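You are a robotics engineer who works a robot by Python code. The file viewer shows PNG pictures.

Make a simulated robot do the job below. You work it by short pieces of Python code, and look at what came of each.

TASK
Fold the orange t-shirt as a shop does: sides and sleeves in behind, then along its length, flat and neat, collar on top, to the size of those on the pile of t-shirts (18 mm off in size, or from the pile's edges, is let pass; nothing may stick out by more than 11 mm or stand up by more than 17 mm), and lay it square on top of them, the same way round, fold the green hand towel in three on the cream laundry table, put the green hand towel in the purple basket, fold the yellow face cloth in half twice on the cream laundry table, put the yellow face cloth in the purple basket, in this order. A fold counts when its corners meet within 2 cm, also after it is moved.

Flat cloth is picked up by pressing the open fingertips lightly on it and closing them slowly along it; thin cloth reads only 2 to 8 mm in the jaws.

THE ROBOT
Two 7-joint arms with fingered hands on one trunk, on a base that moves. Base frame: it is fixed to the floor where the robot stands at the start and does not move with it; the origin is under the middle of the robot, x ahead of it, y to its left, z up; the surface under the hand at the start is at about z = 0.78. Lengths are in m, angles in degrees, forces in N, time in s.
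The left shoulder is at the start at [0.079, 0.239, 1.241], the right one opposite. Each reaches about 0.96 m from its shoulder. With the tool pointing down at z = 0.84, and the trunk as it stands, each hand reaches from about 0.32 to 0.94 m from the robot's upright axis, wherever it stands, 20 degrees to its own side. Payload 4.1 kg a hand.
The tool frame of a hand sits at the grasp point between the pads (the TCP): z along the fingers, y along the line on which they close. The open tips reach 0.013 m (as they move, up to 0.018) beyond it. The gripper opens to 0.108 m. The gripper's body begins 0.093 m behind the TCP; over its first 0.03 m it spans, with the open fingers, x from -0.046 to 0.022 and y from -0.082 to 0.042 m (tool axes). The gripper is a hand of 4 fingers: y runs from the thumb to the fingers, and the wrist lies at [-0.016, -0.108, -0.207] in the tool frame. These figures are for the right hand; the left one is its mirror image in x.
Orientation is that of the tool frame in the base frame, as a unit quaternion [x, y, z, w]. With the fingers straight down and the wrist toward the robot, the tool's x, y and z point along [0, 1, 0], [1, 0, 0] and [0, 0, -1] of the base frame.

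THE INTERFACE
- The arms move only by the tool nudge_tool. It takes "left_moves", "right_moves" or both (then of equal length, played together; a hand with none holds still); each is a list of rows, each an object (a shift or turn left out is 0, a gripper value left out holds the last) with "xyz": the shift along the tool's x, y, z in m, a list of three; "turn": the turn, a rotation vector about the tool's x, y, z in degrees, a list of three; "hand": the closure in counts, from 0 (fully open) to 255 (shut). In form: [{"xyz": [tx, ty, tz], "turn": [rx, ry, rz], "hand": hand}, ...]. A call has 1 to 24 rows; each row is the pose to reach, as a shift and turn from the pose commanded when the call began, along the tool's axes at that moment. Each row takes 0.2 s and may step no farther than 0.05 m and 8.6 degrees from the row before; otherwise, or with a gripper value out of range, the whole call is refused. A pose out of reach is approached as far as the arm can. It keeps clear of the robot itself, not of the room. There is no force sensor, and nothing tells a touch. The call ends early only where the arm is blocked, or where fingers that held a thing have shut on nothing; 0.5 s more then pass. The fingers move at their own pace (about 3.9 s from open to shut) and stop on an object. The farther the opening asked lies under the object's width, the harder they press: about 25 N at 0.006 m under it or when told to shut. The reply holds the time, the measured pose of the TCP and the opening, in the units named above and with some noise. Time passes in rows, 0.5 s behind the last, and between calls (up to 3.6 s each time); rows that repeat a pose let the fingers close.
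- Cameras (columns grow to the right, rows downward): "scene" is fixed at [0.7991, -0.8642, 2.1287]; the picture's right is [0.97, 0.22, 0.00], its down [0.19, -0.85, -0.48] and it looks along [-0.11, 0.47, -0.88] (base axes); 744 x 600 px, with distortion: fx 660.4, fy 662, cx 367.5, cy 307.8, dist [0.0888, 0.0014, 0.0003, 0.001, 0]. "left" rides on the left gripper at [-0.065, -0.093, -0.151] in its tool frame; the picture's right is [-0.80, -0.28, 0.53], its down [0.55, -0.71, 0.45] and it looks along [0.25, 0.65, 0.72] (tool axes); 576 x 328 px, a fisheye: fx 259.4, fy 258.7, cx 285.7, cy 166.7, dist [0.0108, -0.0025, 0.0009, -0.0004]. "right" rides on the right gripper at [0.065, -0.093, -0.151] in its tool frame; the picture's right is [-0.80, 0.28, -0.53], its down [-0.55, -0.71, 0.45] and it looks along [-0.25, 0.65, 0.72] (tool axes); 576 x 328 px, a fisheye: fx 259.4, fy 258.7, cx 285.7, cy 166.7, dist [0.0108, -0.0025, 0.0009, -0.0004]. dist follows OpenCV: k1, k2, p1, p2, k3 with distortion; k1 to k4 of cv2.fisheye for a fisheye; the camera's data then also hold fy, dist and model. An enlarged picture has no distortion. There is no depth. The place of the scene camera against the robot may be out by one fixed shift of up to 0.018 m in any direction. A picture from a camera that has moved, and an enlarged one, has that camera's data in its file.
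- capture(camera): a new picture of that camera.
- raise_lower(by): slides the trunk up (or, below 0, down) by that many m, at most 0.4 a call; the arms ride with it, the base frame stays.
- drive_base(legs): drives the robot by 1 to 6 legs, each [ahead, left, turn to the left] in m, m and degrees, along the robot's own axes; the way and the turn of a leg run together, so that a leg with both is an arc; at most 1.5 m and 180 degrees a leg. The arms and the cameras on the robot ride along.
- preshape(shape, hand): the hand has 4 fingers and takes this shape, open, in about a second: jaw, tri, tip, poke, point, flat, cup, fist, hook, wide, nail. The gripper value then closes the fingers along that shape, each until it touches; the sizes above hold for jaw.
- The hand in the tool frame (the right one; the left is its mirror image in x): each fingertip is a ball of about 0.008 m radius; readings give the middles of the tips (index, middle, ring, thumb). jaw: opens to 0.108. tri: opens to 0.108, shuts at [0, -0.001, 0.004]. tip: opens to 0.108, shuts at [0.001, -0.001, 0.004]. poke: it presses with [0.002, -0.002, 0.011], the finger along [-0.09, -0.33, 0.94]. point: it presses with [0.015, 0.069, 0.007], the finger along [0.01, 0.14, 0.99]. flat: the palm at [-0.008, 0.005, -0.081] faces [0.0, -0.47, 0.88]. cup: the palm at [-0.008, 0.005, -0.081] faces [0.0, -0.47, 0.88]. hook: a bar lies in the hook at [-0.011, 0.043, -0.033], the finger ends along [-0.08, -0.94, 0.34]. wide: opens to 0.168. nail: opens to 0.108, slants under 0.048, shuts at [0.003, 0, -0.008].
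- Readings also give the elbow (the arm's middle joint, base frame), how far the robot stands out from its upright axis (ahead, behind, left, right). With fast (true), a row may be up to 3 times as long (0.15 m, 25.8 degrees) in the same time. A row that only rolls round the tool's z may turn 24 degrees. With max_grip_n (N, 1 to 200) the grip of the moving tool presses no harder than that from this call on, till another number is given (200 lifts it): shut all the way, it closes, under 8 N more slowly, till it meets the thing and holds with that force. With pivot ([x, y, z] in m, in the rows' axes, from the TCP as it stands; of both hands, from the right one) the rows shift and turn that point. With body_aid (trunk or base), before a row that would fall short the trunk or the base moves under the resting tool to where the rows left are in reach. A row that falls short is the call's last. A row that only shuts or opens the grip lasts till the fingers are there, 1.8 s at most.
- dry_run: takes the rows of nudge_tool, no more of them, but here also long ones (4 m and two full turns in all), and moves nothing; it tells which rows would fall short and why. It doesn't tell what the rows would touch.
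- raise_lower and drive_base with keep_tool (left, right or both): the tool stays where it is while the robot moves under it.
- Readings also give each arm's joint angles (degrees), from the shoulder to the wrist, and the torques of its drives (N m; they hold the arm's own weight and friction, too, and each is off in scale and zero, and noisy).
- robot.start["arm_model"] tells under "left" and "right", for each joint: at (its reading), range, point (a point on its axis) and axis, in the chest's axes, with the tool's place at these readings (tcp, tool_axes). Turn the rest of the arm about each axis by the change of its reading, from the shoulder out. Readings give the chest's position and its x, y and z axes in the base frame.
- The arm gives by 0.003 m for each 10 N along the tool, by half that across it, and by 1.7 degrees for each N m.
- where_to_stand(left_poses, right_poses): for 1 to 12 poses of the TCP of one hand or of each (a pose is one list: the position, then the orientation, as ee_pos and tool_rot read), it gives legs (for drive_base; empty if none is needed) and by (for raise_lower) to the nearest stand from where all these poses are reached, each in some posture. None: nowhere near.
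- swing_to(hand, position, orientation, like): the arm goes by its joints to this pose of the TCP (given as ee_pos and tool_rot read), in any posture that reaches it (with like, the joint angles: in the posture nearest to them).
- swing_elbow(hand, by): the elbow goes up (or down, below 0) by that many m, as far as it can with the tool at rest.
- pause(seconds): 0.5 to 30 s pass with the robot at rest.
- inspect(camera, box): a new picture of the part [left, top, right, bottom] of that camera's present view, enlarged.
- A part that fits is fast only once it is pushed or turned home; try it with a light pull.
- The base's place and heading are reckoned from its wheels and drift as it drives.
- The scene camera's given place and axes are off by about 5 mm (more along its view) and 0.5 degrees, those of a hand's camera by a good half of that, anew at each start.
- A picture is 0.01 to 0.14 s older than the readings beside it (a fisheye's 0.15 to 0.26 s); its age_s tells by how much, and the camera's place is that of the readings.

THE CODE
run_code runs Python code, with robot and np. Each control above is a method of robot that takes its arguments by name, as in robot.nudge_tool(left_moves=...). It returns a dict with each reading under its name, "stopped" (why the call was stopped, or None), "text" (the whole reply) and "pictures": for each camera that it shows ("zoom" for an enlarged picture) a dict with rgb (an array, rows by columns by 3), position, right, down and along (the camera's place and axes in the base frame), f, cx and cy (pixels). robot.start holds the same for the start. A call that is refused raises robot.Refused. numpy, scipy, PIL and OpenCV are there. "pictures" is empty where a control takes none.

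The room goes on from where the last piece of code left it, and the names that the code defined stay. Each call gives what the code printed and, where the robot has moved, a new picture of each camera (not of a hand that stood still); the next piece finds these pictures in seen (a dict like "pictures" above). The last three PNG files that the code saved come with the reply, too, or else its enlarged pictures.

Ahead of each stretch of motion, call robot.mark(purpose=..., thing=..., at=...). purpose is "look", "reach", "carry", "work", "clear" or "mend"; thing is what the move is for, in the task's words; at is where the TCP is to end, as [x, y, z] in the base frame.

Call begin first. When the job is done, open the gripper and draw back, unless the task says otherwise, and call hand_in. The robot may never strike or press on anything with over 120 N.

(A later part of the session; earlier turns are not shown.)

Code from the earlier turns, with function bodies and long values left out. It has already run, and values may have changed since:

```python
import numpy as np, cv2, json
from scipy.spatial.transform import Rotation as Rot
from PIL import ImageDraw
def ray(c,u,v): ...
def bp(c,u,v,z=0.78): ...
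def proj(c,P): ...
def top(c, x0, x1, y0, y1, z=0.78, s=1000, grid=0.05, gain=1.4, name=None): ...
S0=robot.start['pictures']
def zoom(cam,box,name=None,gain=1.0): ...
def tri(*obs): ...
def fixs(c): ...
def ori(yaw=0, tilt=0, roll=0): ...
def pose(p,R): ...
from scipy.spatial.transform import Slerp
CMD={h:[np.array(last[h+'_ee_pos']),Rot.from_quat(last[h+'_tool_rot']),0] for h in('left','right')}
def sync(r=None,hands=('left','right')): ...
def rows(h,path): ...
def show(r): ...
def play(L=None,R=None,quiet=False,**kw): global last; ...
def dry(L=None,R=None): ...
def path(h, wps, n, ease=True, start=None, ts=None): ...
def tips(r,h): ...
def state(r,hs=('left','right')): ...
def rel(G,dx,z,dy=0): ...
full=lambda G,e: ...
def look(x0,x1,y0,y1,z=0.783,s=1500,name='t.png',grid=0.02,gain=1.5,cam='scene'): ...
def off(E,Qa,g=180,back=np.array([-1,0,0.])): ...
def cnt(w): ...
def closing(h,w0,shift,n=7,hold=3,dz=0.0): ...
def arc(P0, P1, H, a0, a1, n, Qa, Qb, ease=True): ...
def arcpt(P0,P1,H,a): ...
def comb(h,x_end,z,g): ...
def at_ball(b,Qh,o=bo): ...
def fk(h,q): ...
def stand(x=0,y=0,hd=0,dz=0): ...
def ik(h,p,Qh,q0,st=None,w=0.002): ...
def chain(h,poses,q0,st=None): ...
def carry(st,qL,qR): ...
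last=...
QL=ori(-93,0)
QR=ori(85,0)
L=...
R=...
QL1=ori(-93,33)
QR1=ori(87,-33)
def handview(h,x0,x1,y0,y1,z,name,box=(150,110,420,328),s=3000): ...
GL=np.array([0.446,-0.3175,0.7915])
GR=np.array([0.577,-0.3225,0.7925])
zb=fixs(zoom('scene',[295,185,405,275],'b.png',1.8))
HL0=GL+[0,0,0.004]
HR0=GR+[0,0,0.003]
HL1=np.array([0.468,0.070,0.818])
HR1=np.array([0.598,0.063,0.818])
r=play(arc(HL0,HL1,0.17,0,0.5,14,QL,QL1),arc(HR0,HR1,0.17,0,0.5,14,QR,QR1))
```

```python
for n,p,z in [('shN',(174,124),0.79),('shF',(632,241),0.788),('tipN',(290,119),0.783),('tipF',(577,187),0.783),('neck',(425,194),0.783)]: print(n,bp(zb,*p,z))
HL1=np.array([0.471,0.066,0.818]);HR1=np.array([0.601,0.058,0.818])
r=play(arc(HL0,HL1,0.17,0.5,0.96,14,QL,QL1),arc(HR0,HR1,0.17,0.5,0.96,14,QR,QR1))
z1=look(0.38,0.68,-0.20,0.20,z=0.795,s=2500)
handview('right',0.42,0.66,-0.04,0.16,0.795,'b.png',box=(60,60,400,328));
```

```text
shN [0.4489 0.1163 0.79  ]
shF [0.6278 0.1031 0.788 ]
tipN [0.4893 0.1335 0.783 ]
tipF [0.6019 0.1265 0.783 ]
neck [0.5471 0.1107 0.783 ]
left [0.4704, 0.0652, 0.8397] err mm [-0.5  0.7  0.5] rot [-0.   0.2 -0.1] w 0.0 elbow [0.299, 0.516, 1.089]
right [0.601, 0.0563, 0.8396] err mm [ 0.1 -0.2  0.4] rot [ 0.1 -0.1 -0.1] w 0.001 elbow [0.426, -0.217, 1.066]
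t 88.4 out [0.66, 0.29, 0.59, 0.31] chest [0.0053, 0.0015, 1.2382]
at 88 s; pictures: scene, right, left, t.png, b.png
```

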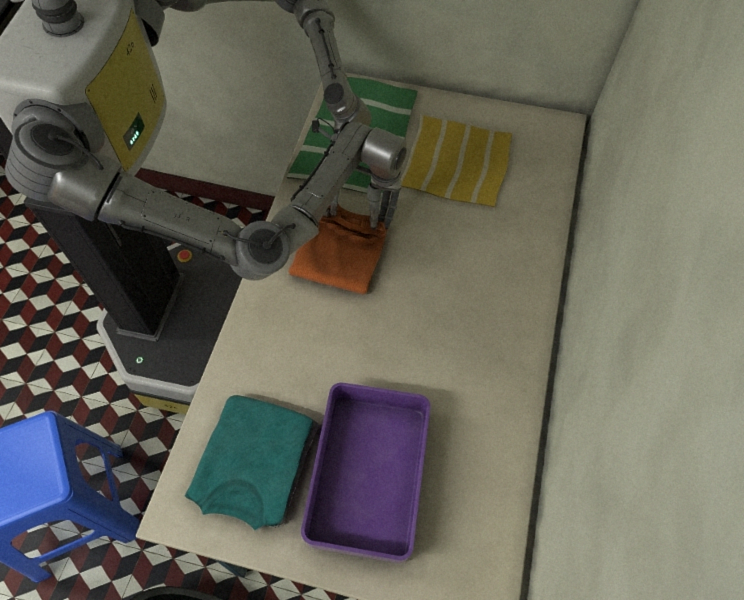

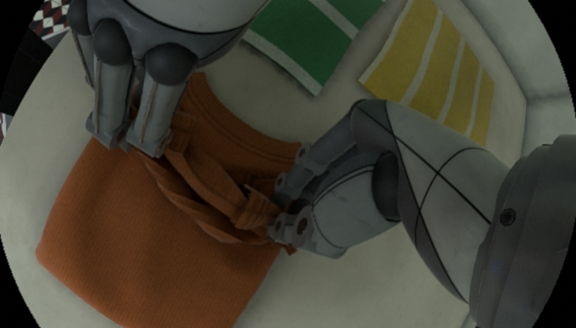

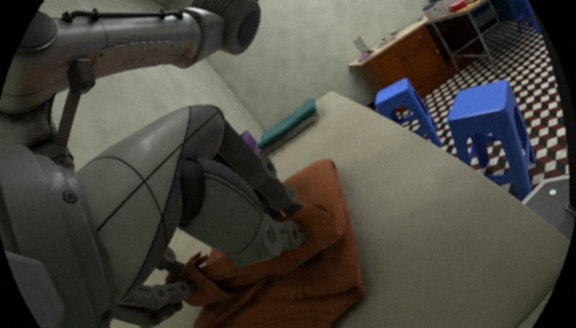

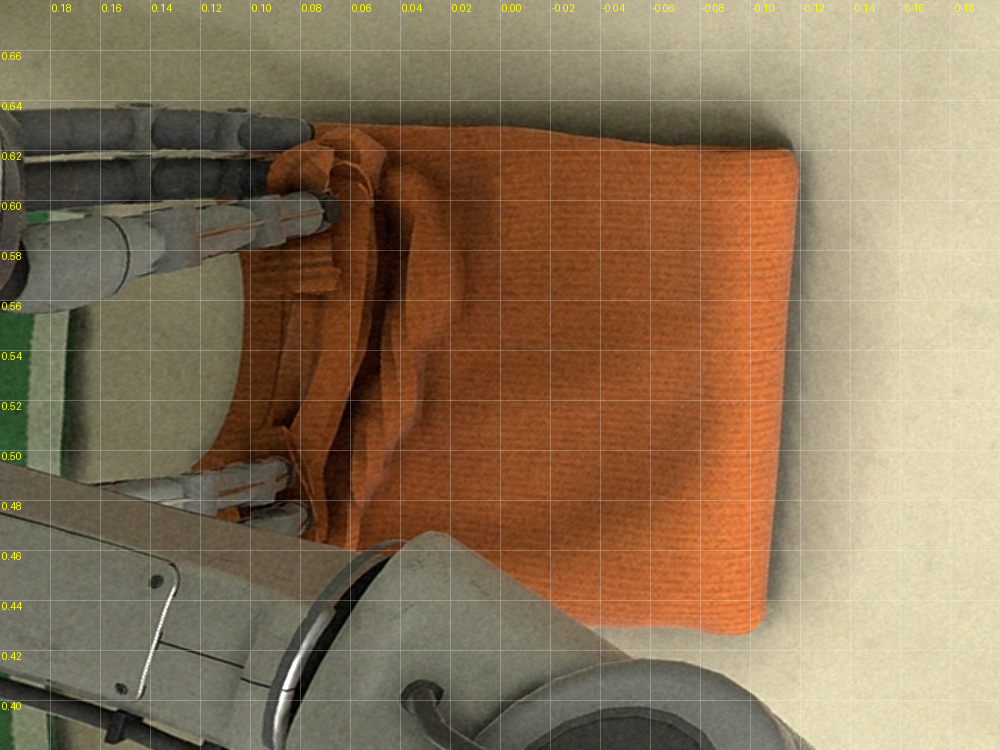

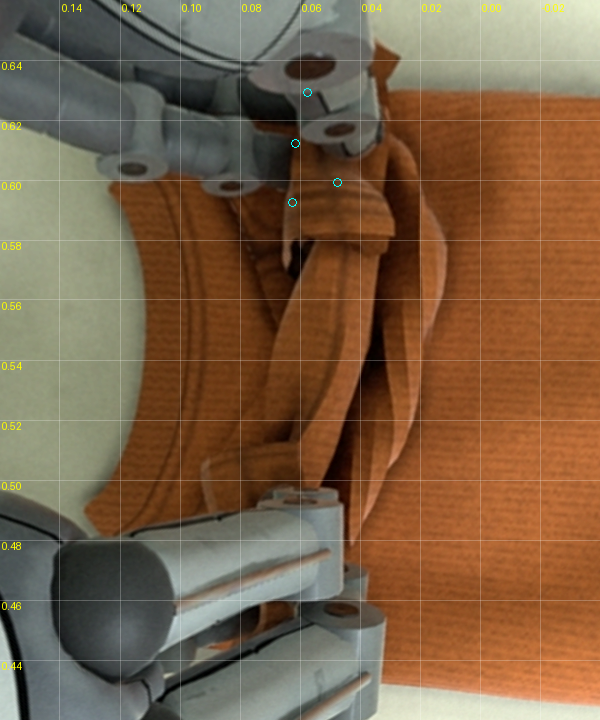

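```python
EL=np.array([0.471,0.073,0.815]);ER=np.array([0.601,0.064,0.815])
r=play(path('left',[(EL,QL1,None)],4),path('right',[(ER,QR1,None)],4),quiet=True);state(r)
robot.mark(purpose='clear',thing='orange t-shirt',at=(ER+[0,0.01,0.05]).tolist())
g=cnt(0.04)
def rel_path(h,E,Qa,Qb):
    return [(p,q,g) for p,q,_ in path(h,[(E+[0,0.002,0.007],Qa,None),(E+[0,0.012,0.013],Slerp([0,1],Rot.concatenate([Qa,Qb]))(0.3),None),(E+[0,0.015,0.045],Qb,None)],12,ts=[0.35,0.6,1],ease=False)]
r=play(rel_path('left',EL,QL1,ori(-93,5)),rel_path('right',ER,QR1,ori(87,-5)))
zoom('scene',[280,180,410,305],'a.png',1.8)
handview('right',0.42,0.66,-0.04,0.16,0.797,'b.png',box=(60,60,400,328));
```

```text
left z 0.8157 dz 0.7 w 0.0 tipz [0.8055 0.8058 0.8079 0.7982] loc [ 0.0032  0.0047  0.0036  0.0046 -0.0004 -0.0005 -0.0125  0.0032] tq [16.59, 10.14, 7.35, 3.23, 0.4, 0.09]
  right z 0.8157 dz 0.7 w 0.0006 tipz [0.7997 0.7979 0.8044 0.8096] loc [ 0.009   0.0037  0.0099  0.0053  0.0041  0.0013 -0.0085  0.0032] tq [28.23, 2.29, 10.21, 4.26, -0.5, -0.03]
left [0.4699, 0.0888, 0.8607] err mm [-1.1  0.8  0.7] rot [-0.5  0.1 -0.1] w 0.04 elbow [0.364, 0.501, 1.202]
right [0.6014, 0.0786, 0.8608] err mm [ 0.4 -0.4  0.8] rot [-0.   0.2 -0.1] w 0.0403 elbow [0.399, -0.279, 1.026]
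t 93.2 out [0.66, 0.29, 0.58, 0.35] chest [0.0053, 0.0013, 1.2377]
at 93 s; pictures: scene, right, left, a.png, b.png
```

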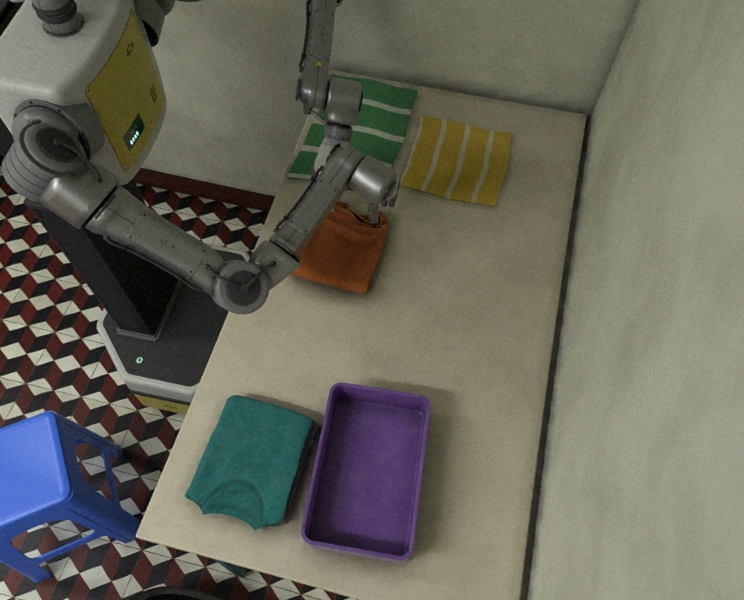

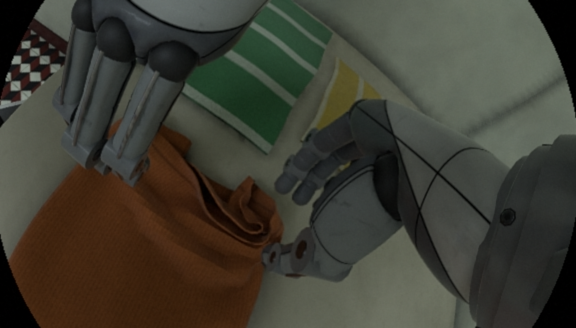

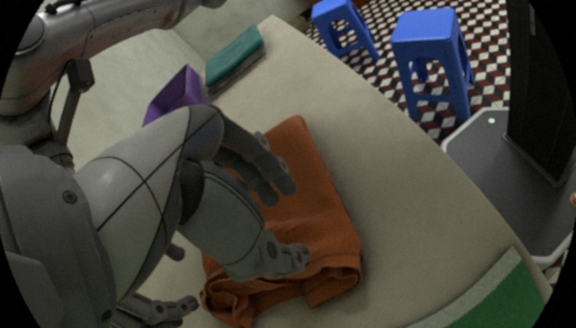

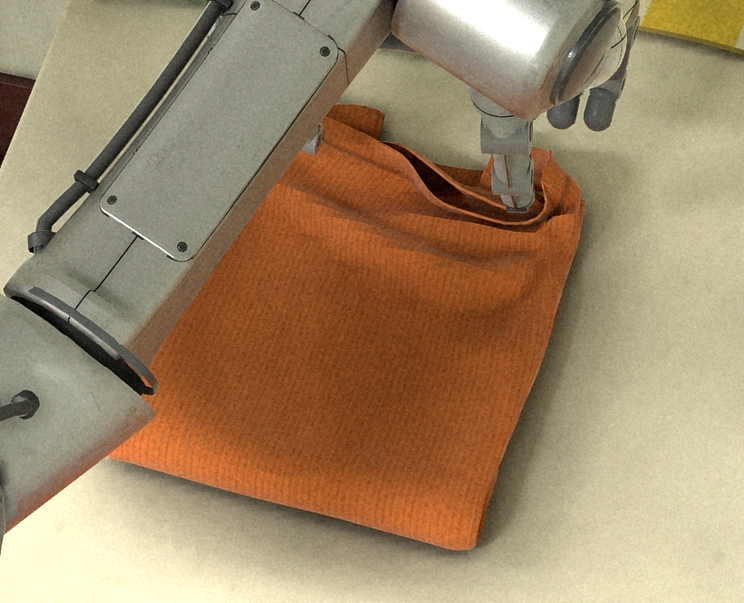

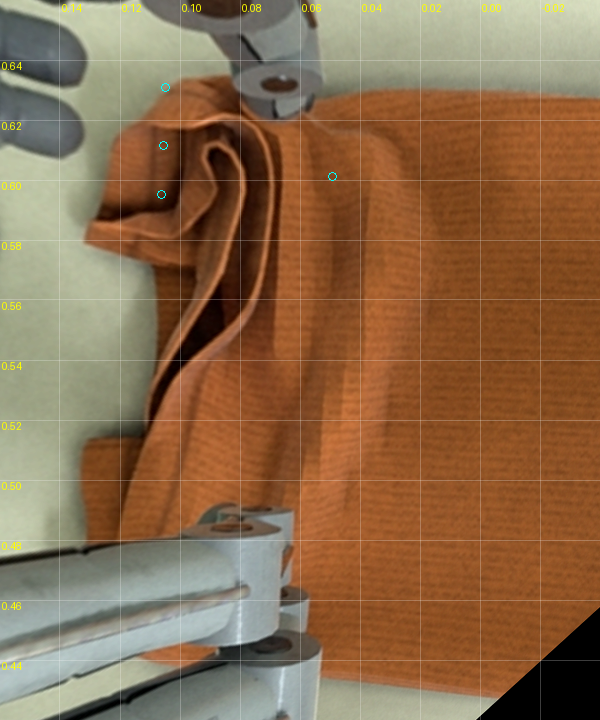

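```python
za=zoom('left',[185,200,385,328],'a.png',2.2)
zc=zoom('right',[130,110,300,270],'c.png',2.2)
zb=fixs(zoom('scene',[330,190,400,250],'b.png',1.8))
```

```text
at 93 s; pictures: a.png, c.png, b.png
```

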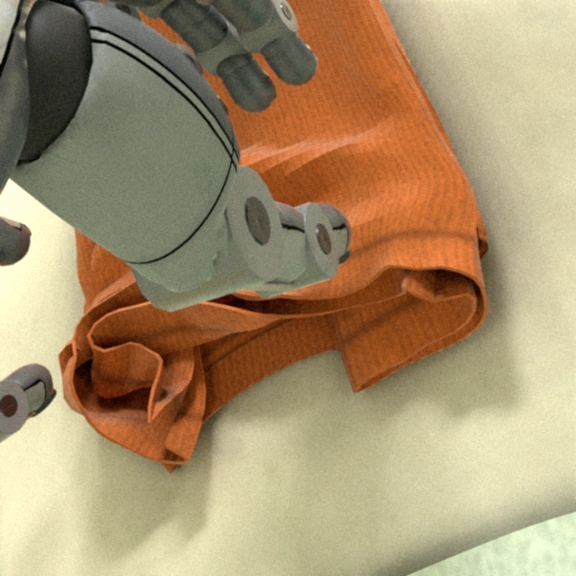

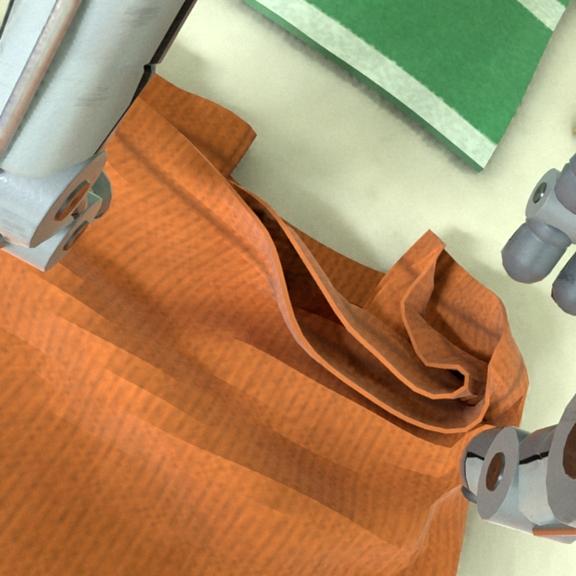

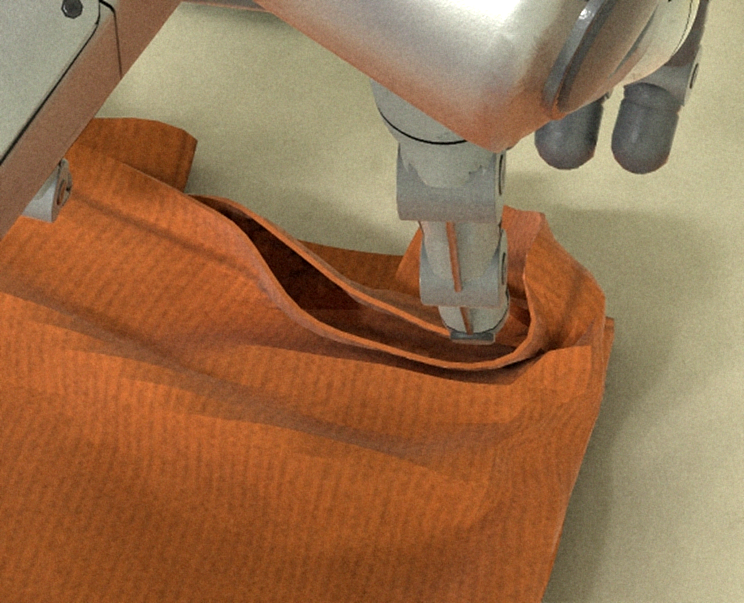

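```python
print('near flap end',tri((za,356,391),(zc,257,136),(zb,196,140)))
print('far flap end',tri((za,166,462),(zc,431,230)))
print('curl inner',tri((za,152,420),(zc,401,305)), tri((za,92,347),(zc,468,378)))
print('outer edge kink',tri((zc,305,345),(zb,300,320)), tri((zc,455,430),(zb,480,368)))
print('neck',bp(za,290,356,0.783),bp(zc,340,265,0.783),bp(zb,350,252,0.783))
print('near corner',[bp(za,486,310,z) for z in(0.795,0.805)],'shoulder',bp(za,487,240,0.787))
z1=look(0.38,0.68,-0.20,0.20,z=0.795,s=2500)
```

```text
near flap end (array([0.5133, 0.1349, 0.785 ]), array([0.0018, 0.0017, 0.0013]))
far flap end (array([0.5797, 0.1292, 0.8042]), array([0.0015, 0.0015]))
curl inner (array([0.5873, 0.1078, 0.7944]), array([0.0066, 0.0066])) (array([0.6045, 0.0821, 0.8155]), array([0.0013, 0.0013]))
outer edge kink (array([0.5575, 0.0718, 0.8061]), array([0.0013, 0.0013])) (array([0.6054, 0.0643, 0.8144]), array([0.0035, 0.0035]))
neck [0.5344 0.1117 0.783 ] [0.5592 0.1104 0.783 ] [0.5598 0.1103 0.783 ]
near corner [array([0.4559, 0.1351, 0.795 ]), array([0.4537, 0.1382, 0.805 ])] shoulder [0.446  0.1138 0.787 ]
at 93 s; pictures: t.png
```

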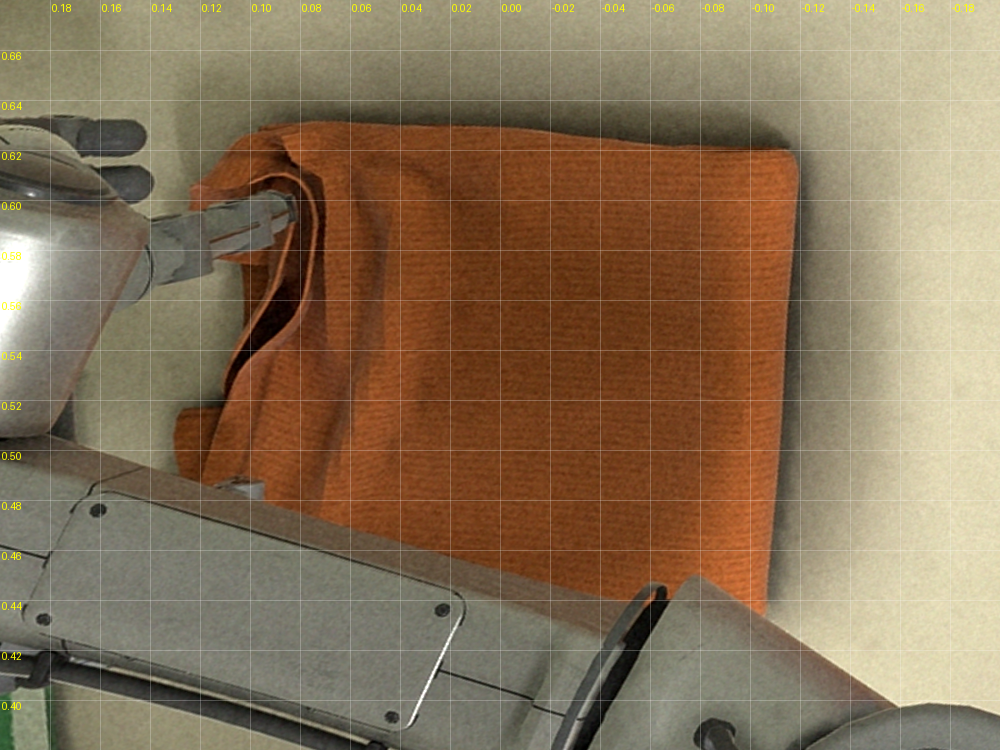

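```python
Qp=ori(-88,26);w=0.05;to=np.array([0.002,-(w/2+0.007),0.003])
PL=at_ball([0.553,0.102,0.7875],Qp,to)
PR=np.array([0.553,-0.053,0.7985]);Qr=ori(87,0)
robot.mark(purpose='mend',thing='orange t-shirt',at=PR.tolist())
L=path('left',[(np.array([0.49,0.088,0.865]),ori(-92,12),cnt(w)),(PL+[-0.004,0.004,0.045],Qp,None),(PL+[0,0.002,0.015],Qp,None),(PL,Qp,None)],16,ts=[0.3,0.62,0.82,1])
R=path('right',[(np.array([0.585,0.0,0.865]),Qr,cnt(0.02)),(PR+[0,0.003,0.045],Qr,None),(PR+[0,0,0.015],Qr,None),(PR,Qr,None)],16,ts=[0.3,0.62,0.82,1])
t=dry(L,R)
if 'every row' in t:
    r=play(L,R);state(r)
    zoom('left',[185,150,385,328],'a.png',2.2)
```

```text
every row is in reach
left [0.5511, 0.0748, 0.807] err mm [-0.9  0.3  2.8] rot [ 0.2 -0.   0. ] w 0.0493 elbow [0.335, 0.483, 1.087]
right [0.553, -0.053, 0.8019] err mm [0.  0.  3.4] rot [ 0.1 -0.  -0.1] w 0.0205 elbow [0.315, -0.401, 0.983]
t 96.9 out [0.62, 0.29, 0.56, 0.48] chest [0.0036, 0.0005, 1.238]
  left z 0.807 dz 2.8 w 0.0493 tipz [0.8099 0.8104 0.8124 0.7829] loc [ 0.0331  0.0039  0.0334  0.0035  0.0329  0.001  -0.0306  0.0031] tq [18.9, 9.41, 6.48, 1.7, 0.05, 0.28]
  right z 0.8019 dz 3.4 w 0.0205 tipz [0.7893 0.7899 0.7944 0.7906] loc [ 0.0174  0.0046  0.0167  0.004   0.0184 -0.0005 -0.0197  0.0033] tq [19.24, 5.93, 7.15, 3.75, -0.03, -0.15]
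at 97 s; pictures: scene, right, left, a.png
```

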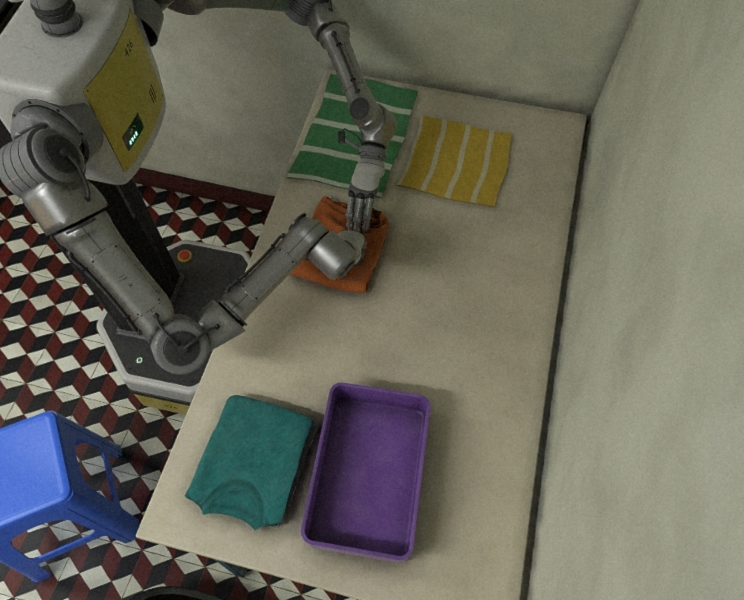

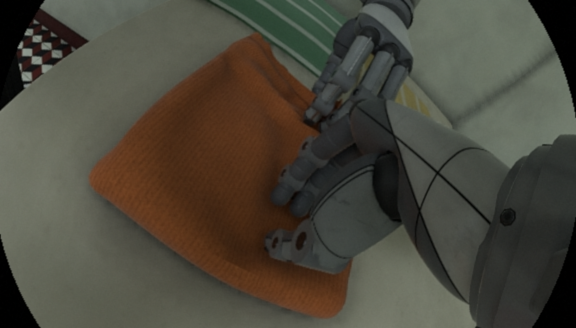

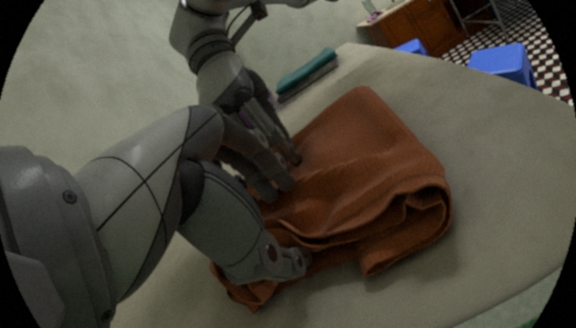

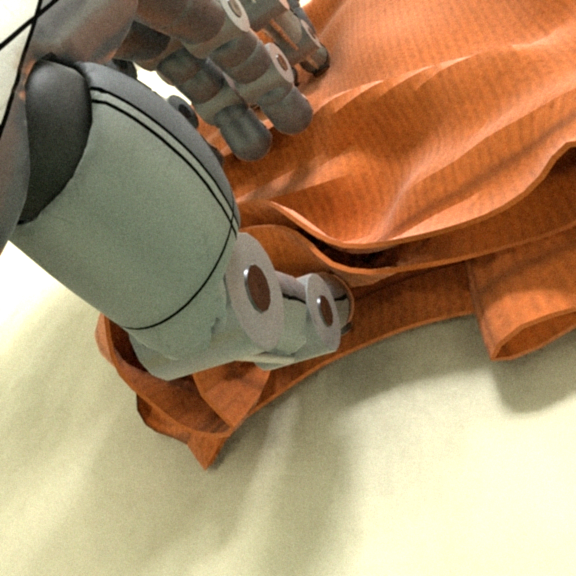

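```python
r=play(None,path('right',[(PR+[-0.0012,-0.021,0.0012],Qr,None)],7));state(r)
zoom('left',[185,70,470,328],'a.png',2.0)
z1=look(0.38,0.68,-0.20,0.20,z=0.795,s=2500)
```

```text
left [0.5513, 0.0741, 0.8079] err mm [-0.7 -0.4  3.7] rot [ 0.2 -0.   0. ] w 0.0522 elbow [0.336, 0.483, 1.088]
right [0.5517, -0.0728, 0.8027] err mm [-0.1  1.2  3. ] rot [ 0.2 -0.  -0.1] w 0.0198 elbow [0.308, -0.416, 0.987]
t 102.5 out [0.61, 0.29, 0.56, 0.5] chest [0.0035, 0.0005, 1.2379]
  left z 0.8079 dz 3.7 w 0.0522 tipz [0.8108 0.8113 0.8133 0.7822] loc [ 0.0331  0.0039  0.0334  0.0035  0.0329  0.001  -0.0341  0.0032] tq [16.99, 11.77, 4.87, 0.46, -0.6, 0.12]
  right z 0.8027 dz 3.0 w 0.0198 tipz [0.7905 0.7911 0.7953 0.7911] loc [ 0.0176  0.0043  0.0183  0.0037  0.0184 -0.0005 -0.0183  0.0035] tq [19.37, 8.86, 8.55, 3.4, -0.23, -0.56]
at 103 s; pictures: scene, right, a.png, t.png
```

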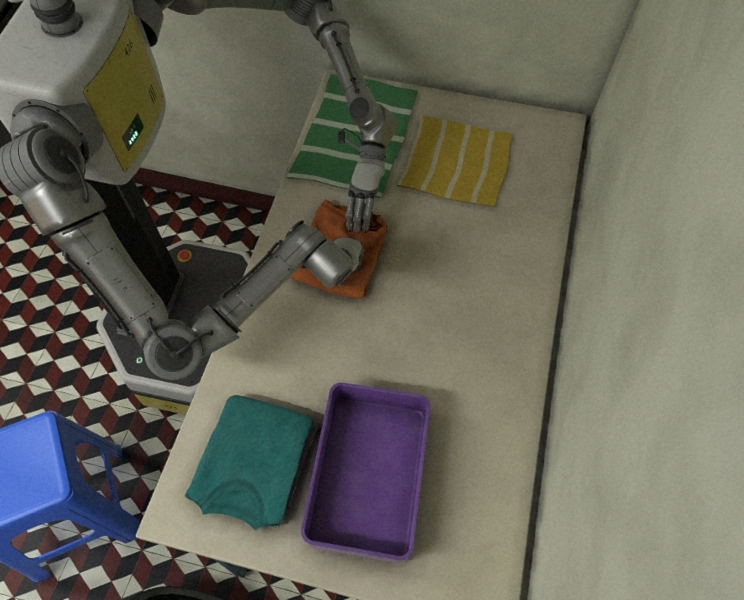

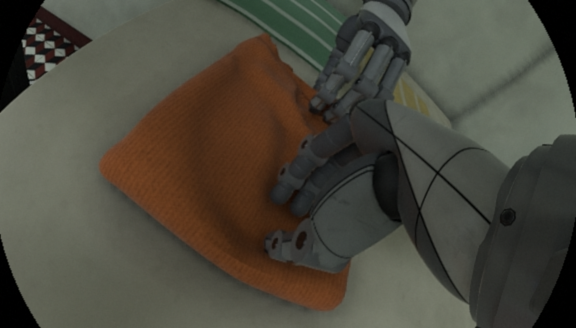

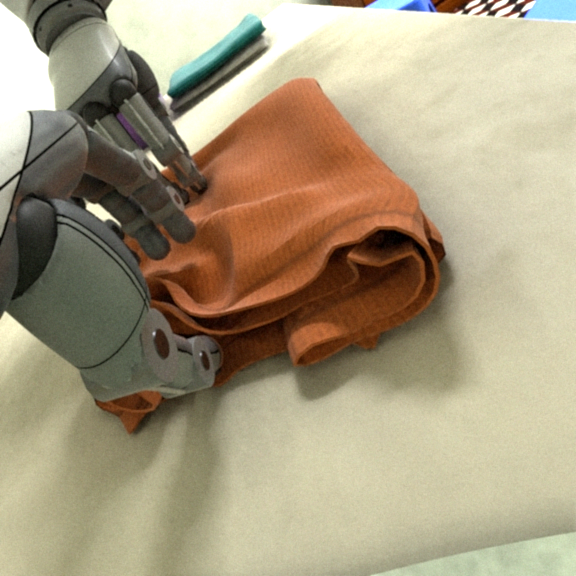

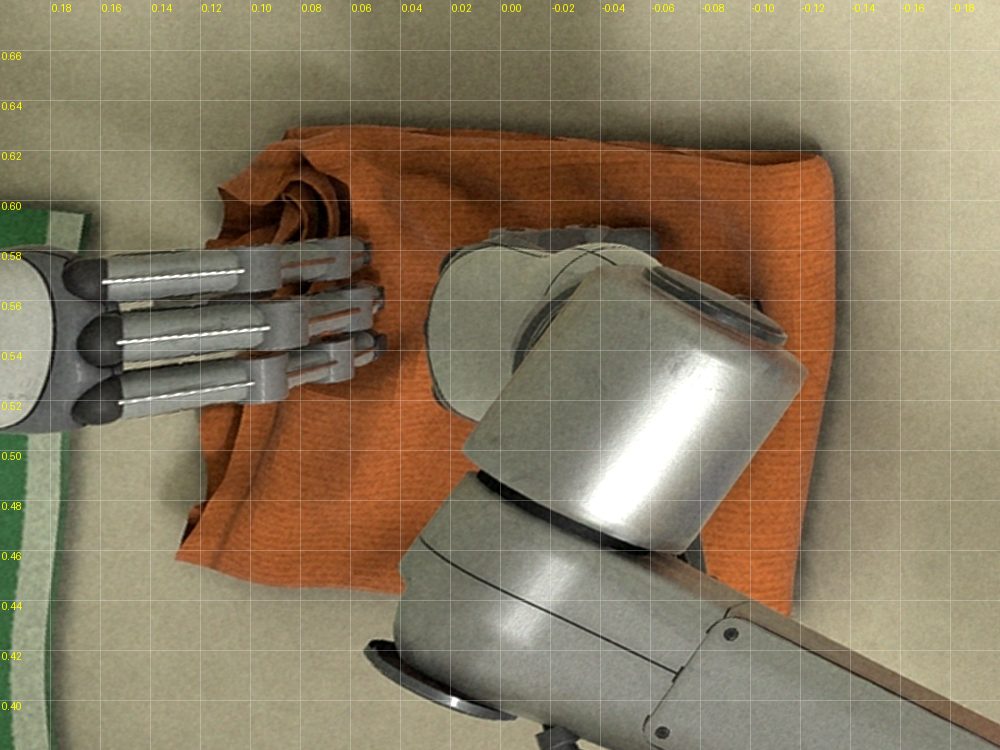

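```python
Qc=ori(-93,-3);w=0.08;fo=np.array([0,w/2+0.007,0.004])
B=lambda x,y,z:at_ball([x,y,z],Qc,fo)
robot.mark(purpose='mend',thing='orange t-shirt',at=B(0.594,0.12,0.80).tolist())
L=path('left',[(PL+[0,0.01,0.035],ori(-89,20),cnt(0.06)),(B(0.588,0.032,0.835),Qc,cnt(w)),(B(0.589,0.030,0.807),Qc,None),(B(0.590,0.042,0.8005),Qc,None),(B(0.592,0.08,0.7985),Qc,None),(B(0.594,0.112,0.797),Qc,None),(B(0.594,0.122,0.803),Qc,None),(B(0.58,0.118,0.85),Qc,None)],28,ts=[0.14,0.34,0.44,0.52,0.68,0.82,0.88,1],ease=False)
t=dry(L)
if 'every row' in t:
    r=play(L[:24]+[L[25],L[27]] if 0 else L)
    z1=look(0.38,0.68,-0.20,0.20,z=0.795,s=2500)
    zoom('left',[185,70,470,328],'a.png',2.0)
```

```text
every row is in reach
left [0.5818, 0.1654, 0.8565] err mm [-0.6  0.7  0. ] rot [ 0.1 -0.2  0. ] w 0.081 elbow [0.384, 0.482, 1.224]
right [0.5522, -0.0739, 0.8021] err mm [0.4 0.1 2.4] rot [ 0.2 -0.  -0.1] w 0.016 elbow [0.308, -0.417, 0.987]
t 110.1 out [0.65, 0.29, 0.56, 0.5] chest [0.0045, 0.0006, 1.2376]
at 110 s; pictures: scene, right, left, t.png, a.png
```

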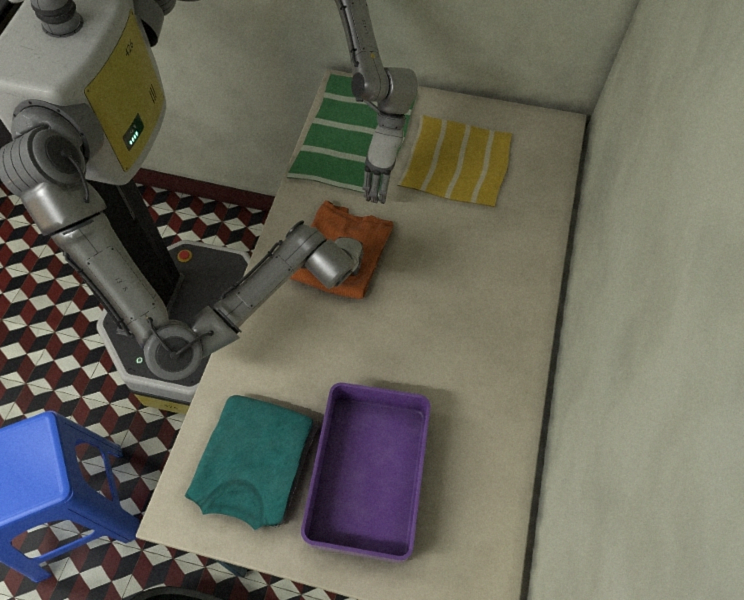

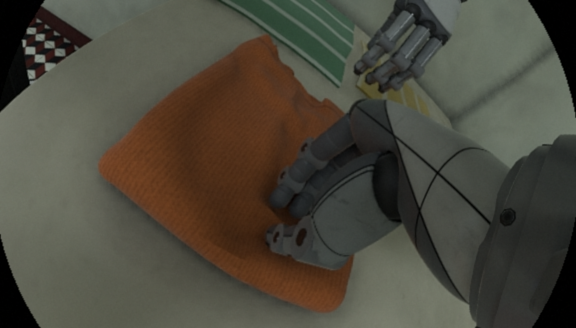

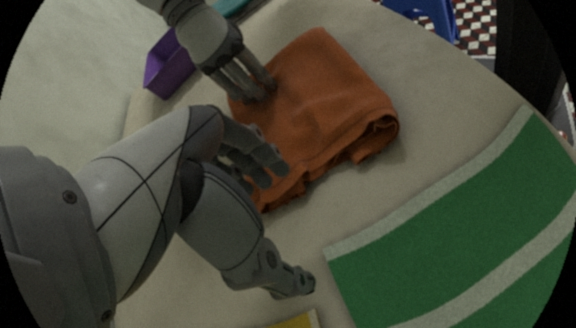

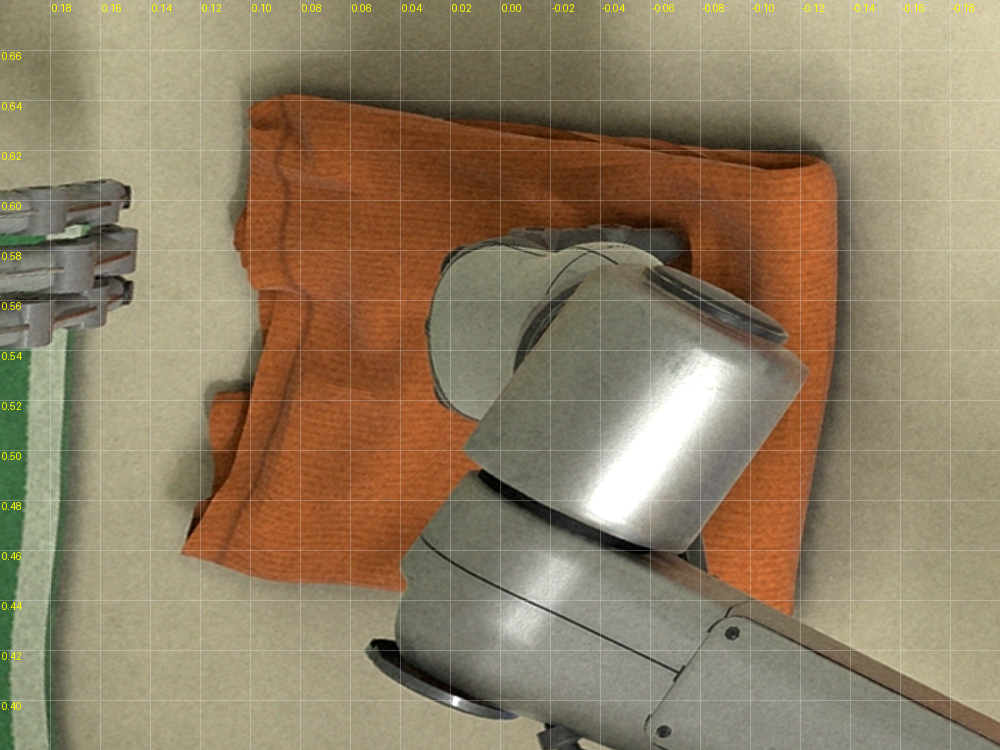

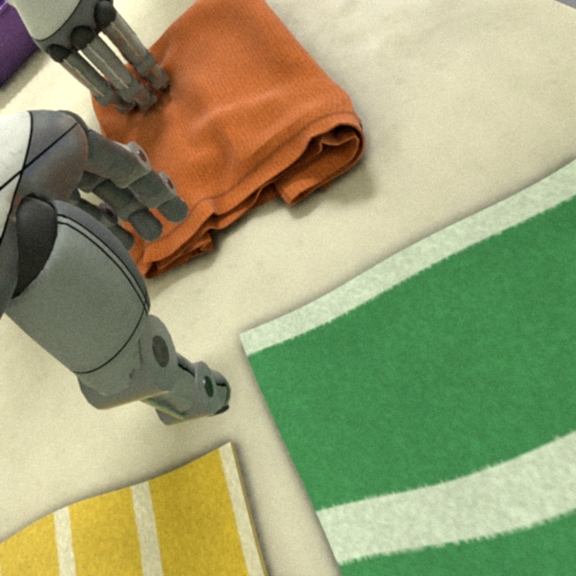

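```python
za=zoom('left',[300,100,410,190],'a.png',2.2)
zd=zoom('left',[245,140,335,225],'c.png',2.2)
zb=fixs(zoom('scene',[305,185,405,250],'b.png',1.8))
```

```text
at 110 s; pictures: a.png, c.png, b.png
```

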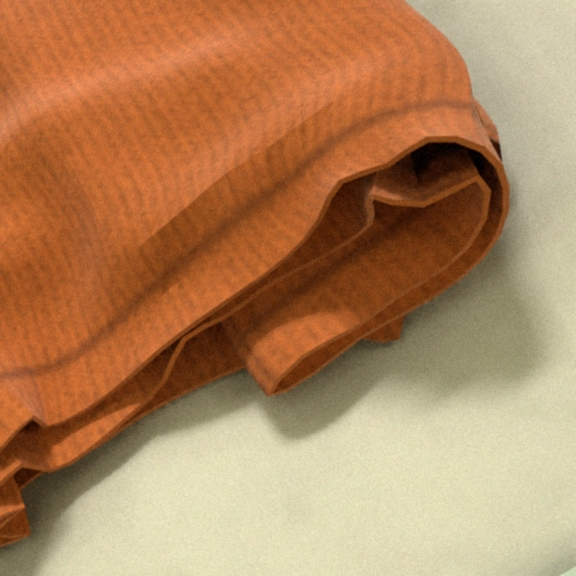

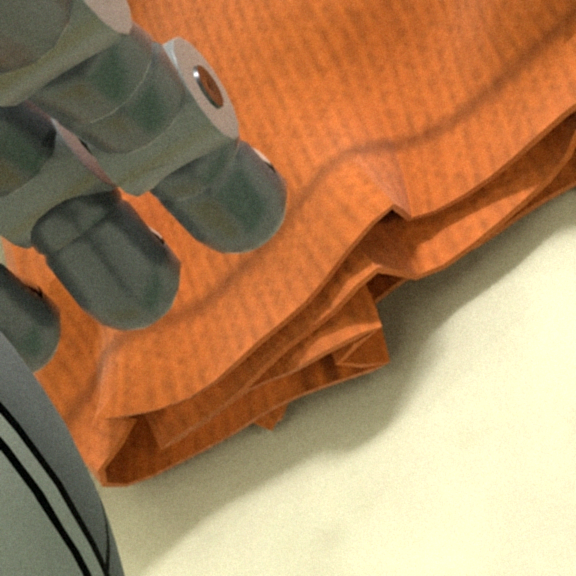

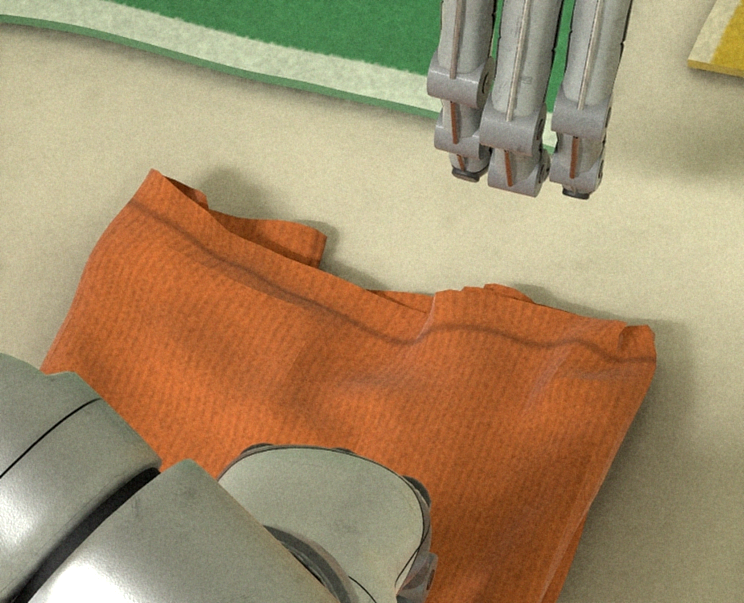

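```python
print('tipN',bp(za,396,341,0.782),'tipF',bp(zd,273,429,0.782),'neck',bp(za,200,387,0.782),'shN',bp(za,499,150,0.785))
print('near flap end',tri((za,272,394),(zb,326,236)))
print('near top corner',tri((za,470,143),(zb,154,170)))
print('far corner',tri((zd,106,484),(zb,652,328)),'kink',tri((zd,393,207),(zb,437,293)),'far flap end',tri((zd,387,363),(zb,490,284)))
print('fold',[bp(z1,*proj(z1,[[x,y,0.795]])[0],0.797) for x,y in[(0.62,-0.133),(0.435,-0.116)]])
```

```text
tipN [0.4931 0.1248 0.782 ] tipF [0.6046 0.1095 0.782 ] neck [0.5306 0.1064 0.782 ] shN [0.4531 0.1036 0.785 ]
near flap end (array([0.5202, 0.1202, 0.7849]), array([0.001, 0.001]))
near top corner (array([0.4633, 0.1155, 0.8105]), array([0.0002, 0.0002]))
far corner (array([0.6364, 0.1036, 0.789 ]), array([0.0014, 0.0014])) kink (array([0.5645, 0.0969, 0.7963]), array([0.0008, 0.0008])) far flap end (array([0.5801, 0.1134, 0.7845]), array([0.0002, 0.0002]))
fold [array([ 0.6203, -0.1342,  0.797 ]), array([ 0.4356, -0.1172,  0.797 ])]
at 110 s; pictures: none, as the robot has not moved
```

```python
Qc=ori(-96,-3)
robot.mark(purpose='mend',thing='orange t-shirt',at=B(0.474,0.10,0.798).tolist())
L=path('left',[(B(0.49,0.088,0.845),Qc,None),(B(0.475,0.080,0.815),Qc,None),(B(0.472,0.084,0.798),Qc,None),(B(0.473,0.100,0.796),Qc,None),(B(0.473,0.102,0.81),Qc,None),(B(0.47,0.08,0.86),Qc,None)],20,ts=[0.3,0.45,0.58,0.74,0.83,1],ease=False)
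t=dry(L)
if 'every row' in t:
    r=play(L)
    za=zoom('left',[130,90,400,328],'a.png',2.0)
    z1=look(0.38,0.68,-0.20,0.20,z=0.795,s=2500)
```

```text
every row is in reach
left [0.4742, 0.1273, 0.8673] err mm [-0.7  0.8  0.8] rot [-0.2  0.1  0. ] w 0.081 elbow [0.368, 0.5, 1.238]
right [0.5522, -0.0736, 0.8022] err mm [0.4 0.4 2.5] rot [ 0.1  0.1 -0.1] w 0.016 elbow [0.308, -0.417, 0.987]
t 114.7 out [0.61, 0.29, 0.58, 0.5] chest [0.0044, 0.0007, 1.2378]
at 115 s; pictures: scene, left, a.png, t.png
```

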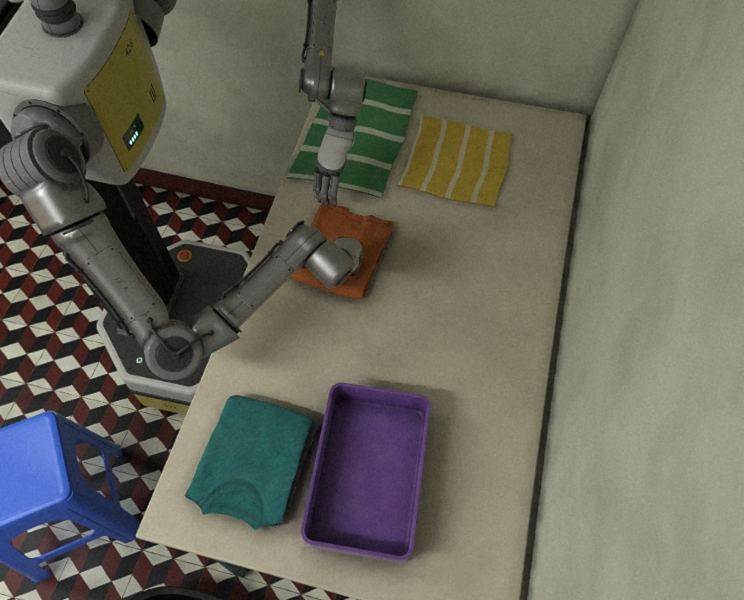

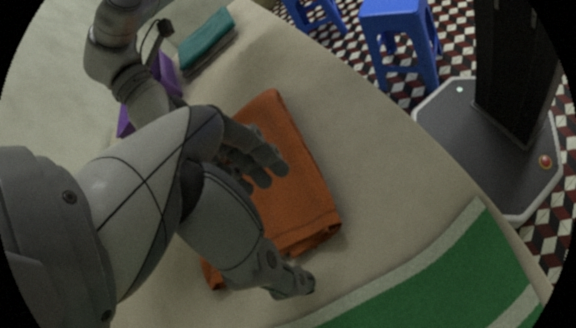

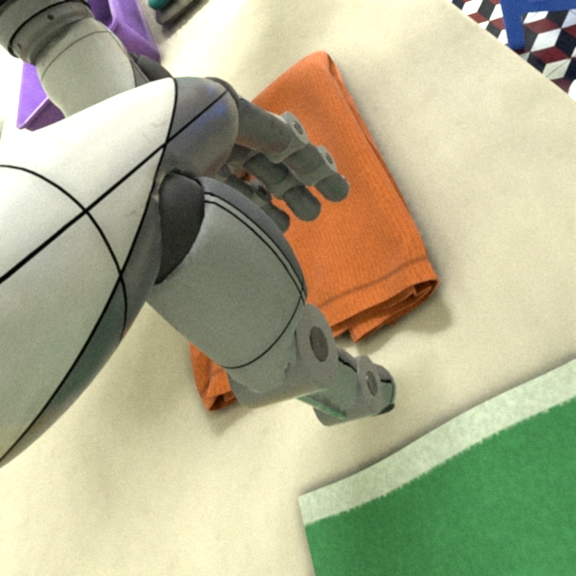

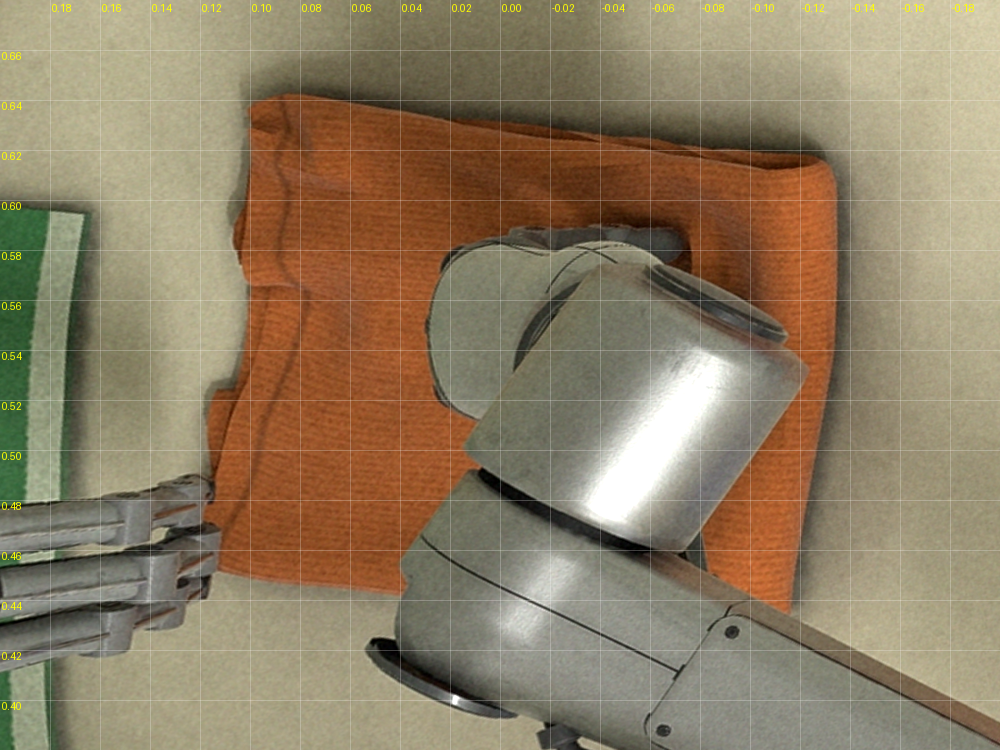

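```python
zs2=zoom('left',[380,0,576,190],'a.png',2.0)
def chain2(h,poses,q0,st):
    q=np.array(q0,float)
    for p,Qh in poses:
        q,e,el=ik(h,p,Qh,q,st);print('  ',h,np.round(p,3),np.round(q),'err %.2f'%e,'elbow',np.round(el,2))
for s in [(0,-0.08,-25,0),(0.0,-0.08,-20,0)]:
    st=stand(*s);print(s)
    chain2('left',[([0.461,-0.106,0.80],ori(-95,-8)),([0.45,-0.35,1.08],ori(-94,10)),([0.42,-0.715,1.05],ori(-93,25)),([0.425,-0.58,0.93],ori(-93,40)),([0.428,-0.445,0.835],ori(-93,50))],[55,34,-66,122,65,-46,0],st)
    chain2('right',[([0.59,-0.119,0.80],ori(85,8)),([0.58,-0.36,1.08],ori(86,-5)),([0.55,-0.72,1.05],ori(87,-18)),([0.555,-0.585,0.93],ori(87,-35)),([0.557,-0.452,0.835],ori(87,-50))],last['right_joint angles'],st)
```

```text
(0, -0.08, -25, 0)
   left [ 0.461 -0.106  0.8  ] [ 34.  62. -69. 131.  47. -52.   8.] err 0.00 elbow [0.46 0.31 1.09]
   left [ 0.45 -0.35  1.08] [ 65.  42. -56. 129.  62. -62.  29.] err 0.00 elbow [0.55 0.11 1.16]
   left [ 0.42  -0.715  1.05 ] [ 81.  -5. -64.  60.  55. -33.  17.] err 0.00 elbow [ 0.42 -0.19  1.16]
   left [ 0.425 -0.58   0.93 ] [ 44.   7. -59.  88.  29. -24.  12.] err 0.00 elbow [ 0.41 -0.03  0.97]
   left [ 0.428 -0.445  0.835] [ 28.  22. -64.  95.  27.   1.   7.] err 0.00 elbow [0.39 0.11 0.92]
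   right [ 0.59  -0.119  0.8  ] [ 53.  -0. -51.  66.  77. -68. -55.] err 0.00 elbow [ 0.28 -0.39  1.01]
   right [ 0.58 -0.36  1.08] [ 71.  27. -38.  84.  94. -97. -44.] err 0.00 elbow [ 0.29 -0.55  1.17]
   right [ 0.55 -0.72  1.05] [  80.   37.  -46.   35.   87. -104.  -97.] err 0.01 elbow [ 0.27 -0.59  1.25]
   right [ 0.555 -0.585  0.93 ] [ 63.  35. -51.  78.  70. -97. -64.] err 0.00 elbow [ 0.23 -0.6   1.13]
   right [ 0.557 -0.452  0.835] [ 60.  19. -66.  78.  53. -96. -46.] err 0.00 elbow [ 0.27 -0.51  1.07]
(0.0, -0.08, -20, 0)
   left [ 0.461 -0.106  0.8  ] [ 39.  56. -72. 128.  50. -54.   5.] err 0.00 elbow [0.45 0.31 1.08]
   left [ 0.45 -0.35  1.08] [ 68.  36. -57. 125.  64. -62.  26.] err 0.00 elbow [0.54 0.11 1.16]
   left [ 0.42  -0.715  1.05 ] [ 85. -13. -63.  51.  64. -31.   8.] err 0.00 elbow [ 0.39 -0.19  1.18]
   left [ 0.425 -0.58   0.93 ] [ 46.   1. -60.  84.  36. -23.   5.] err 0.00 elbow [ 0.4  -0.03  0.98]
   left [ 0.428 -0.445  0.835] [ 33.  19. -69.  92.  35.   2.   2.] err 0.00 elbow [0.39 0.11 0.94]
   right [ 0.59  -0.119  0.8  ] [ 50.   6. -50.  74.  76. -67. -50.] err 0.00 elbow [ 0.29 -0.41  1.  ]
   right [ 0.58 -0.36  1.08] [ 68.  34. -36.  90.  96. -96. -41.] err 0.00 elbow [ 0.29 -0.57  1.17]
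   right [ 0.55 -0.72  1.05] [  73.   47.  -42.   50.   89. -105.  -90.] err 0.00 elbow [ 0.25 -0.62  1.23]
   right [ 0.555 -0.585  0.93 ] [ 59.  42. -49.  84.  71. -97. -61.] err 0.00 elbow [ 0.24 -0.61  1.13]
   right [ 0.557 -0.452  0.835] [ 57.  26. -64.  85.  53. -98. -43.] err 0.00 elbow [ 0.28 -0.53  1.07]
at 115 s; pictures: a.png
```

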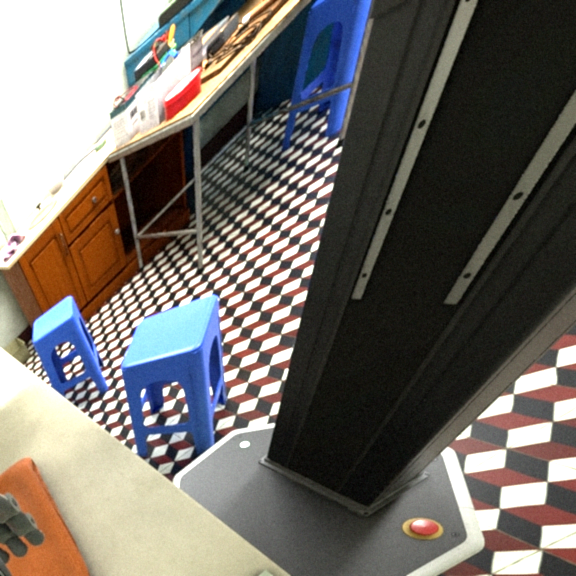

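```python
print('feet',bp(zs2,205,452,0),bp(zs2,141,458,0),bp(zs2,222,402,0))
for z in(0.25,0.3):print('base',[np.round(bp(zs2,*p,z)[:2],3) for p in[(175,483),(238,430),(455,450),(483,540)]], [np.round(bp(fixs(S0['scene']),*p,z)[:2],3) for p in[(98,322),(130,385),(178,394)]])
QL=ori(-95,-8);QR=ori(85,8)
GL=np.array([0.462,-0.1045,0.7935]);GR=np.array([0.589,-0.118,0.7945])
robot.mark(purpose='reach',thing='orange t-shirt',at=GR.tolist())
pr=CMD['right'][0]
L=path('left',[(np.array([0.465,0.0,0.868]),ori(-95,-5),cnt(0.045)),(GL+[0,0.004,0.055],QL,cnt(0.033))],10)
R=path('right',[(pr+[0.002,-0.002,0.035],ori(87,2),None),(GR+[0,0.002,0.055],QR,cnt(0.033))],10,ts=[0.4,1])
t=dry(L,R)
if 'every row' in t: r=play(L,R)
```

```text
feet [-0.1467 -0.4238  0.    ] [ 0.0284 -0.6228  0.    ] [-0.3754 -0.5777  0.    ]
base [array([ 0.125, -0.243]), array([-0.117, -0.256]), array([-0.263,  0.107]), array([-0.115,  0.252])] [array([-0.256, -0.099]), array([-0.075, -0.278]), array([ 0.075, -0.274])]
base [array([ 0.144, -0.213]), array([-0.082, -0.225]), array([-0.219,  0.115]), array([-0.08,  0.25])] [array([-0.228, -0.12 ]), array([-0.052, -0.293]), array([ 0.094, -0.29 ])]
every row is in reach
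left [0.4616, -0.0998, 0.849] err mm [-0.4  0.7  0.5] rot [ 0.2  0.2 -0. ] w 0.0346 elbow [0.458, 0.307, 1.166]
right [0.5888, -0.1168, 0.8496] err mm [-0.2 -0.8  0.1] rot [ 0.  -0.1 -0.2] w 0.0326 elbow [0.305, -0.447, 1.009]
t 117.9 out [0.65, 0.29, 0.37, 0.53] chest [0.0053, -0.001, 1.2379]
at 118 s; pictures: scene, right, left
```

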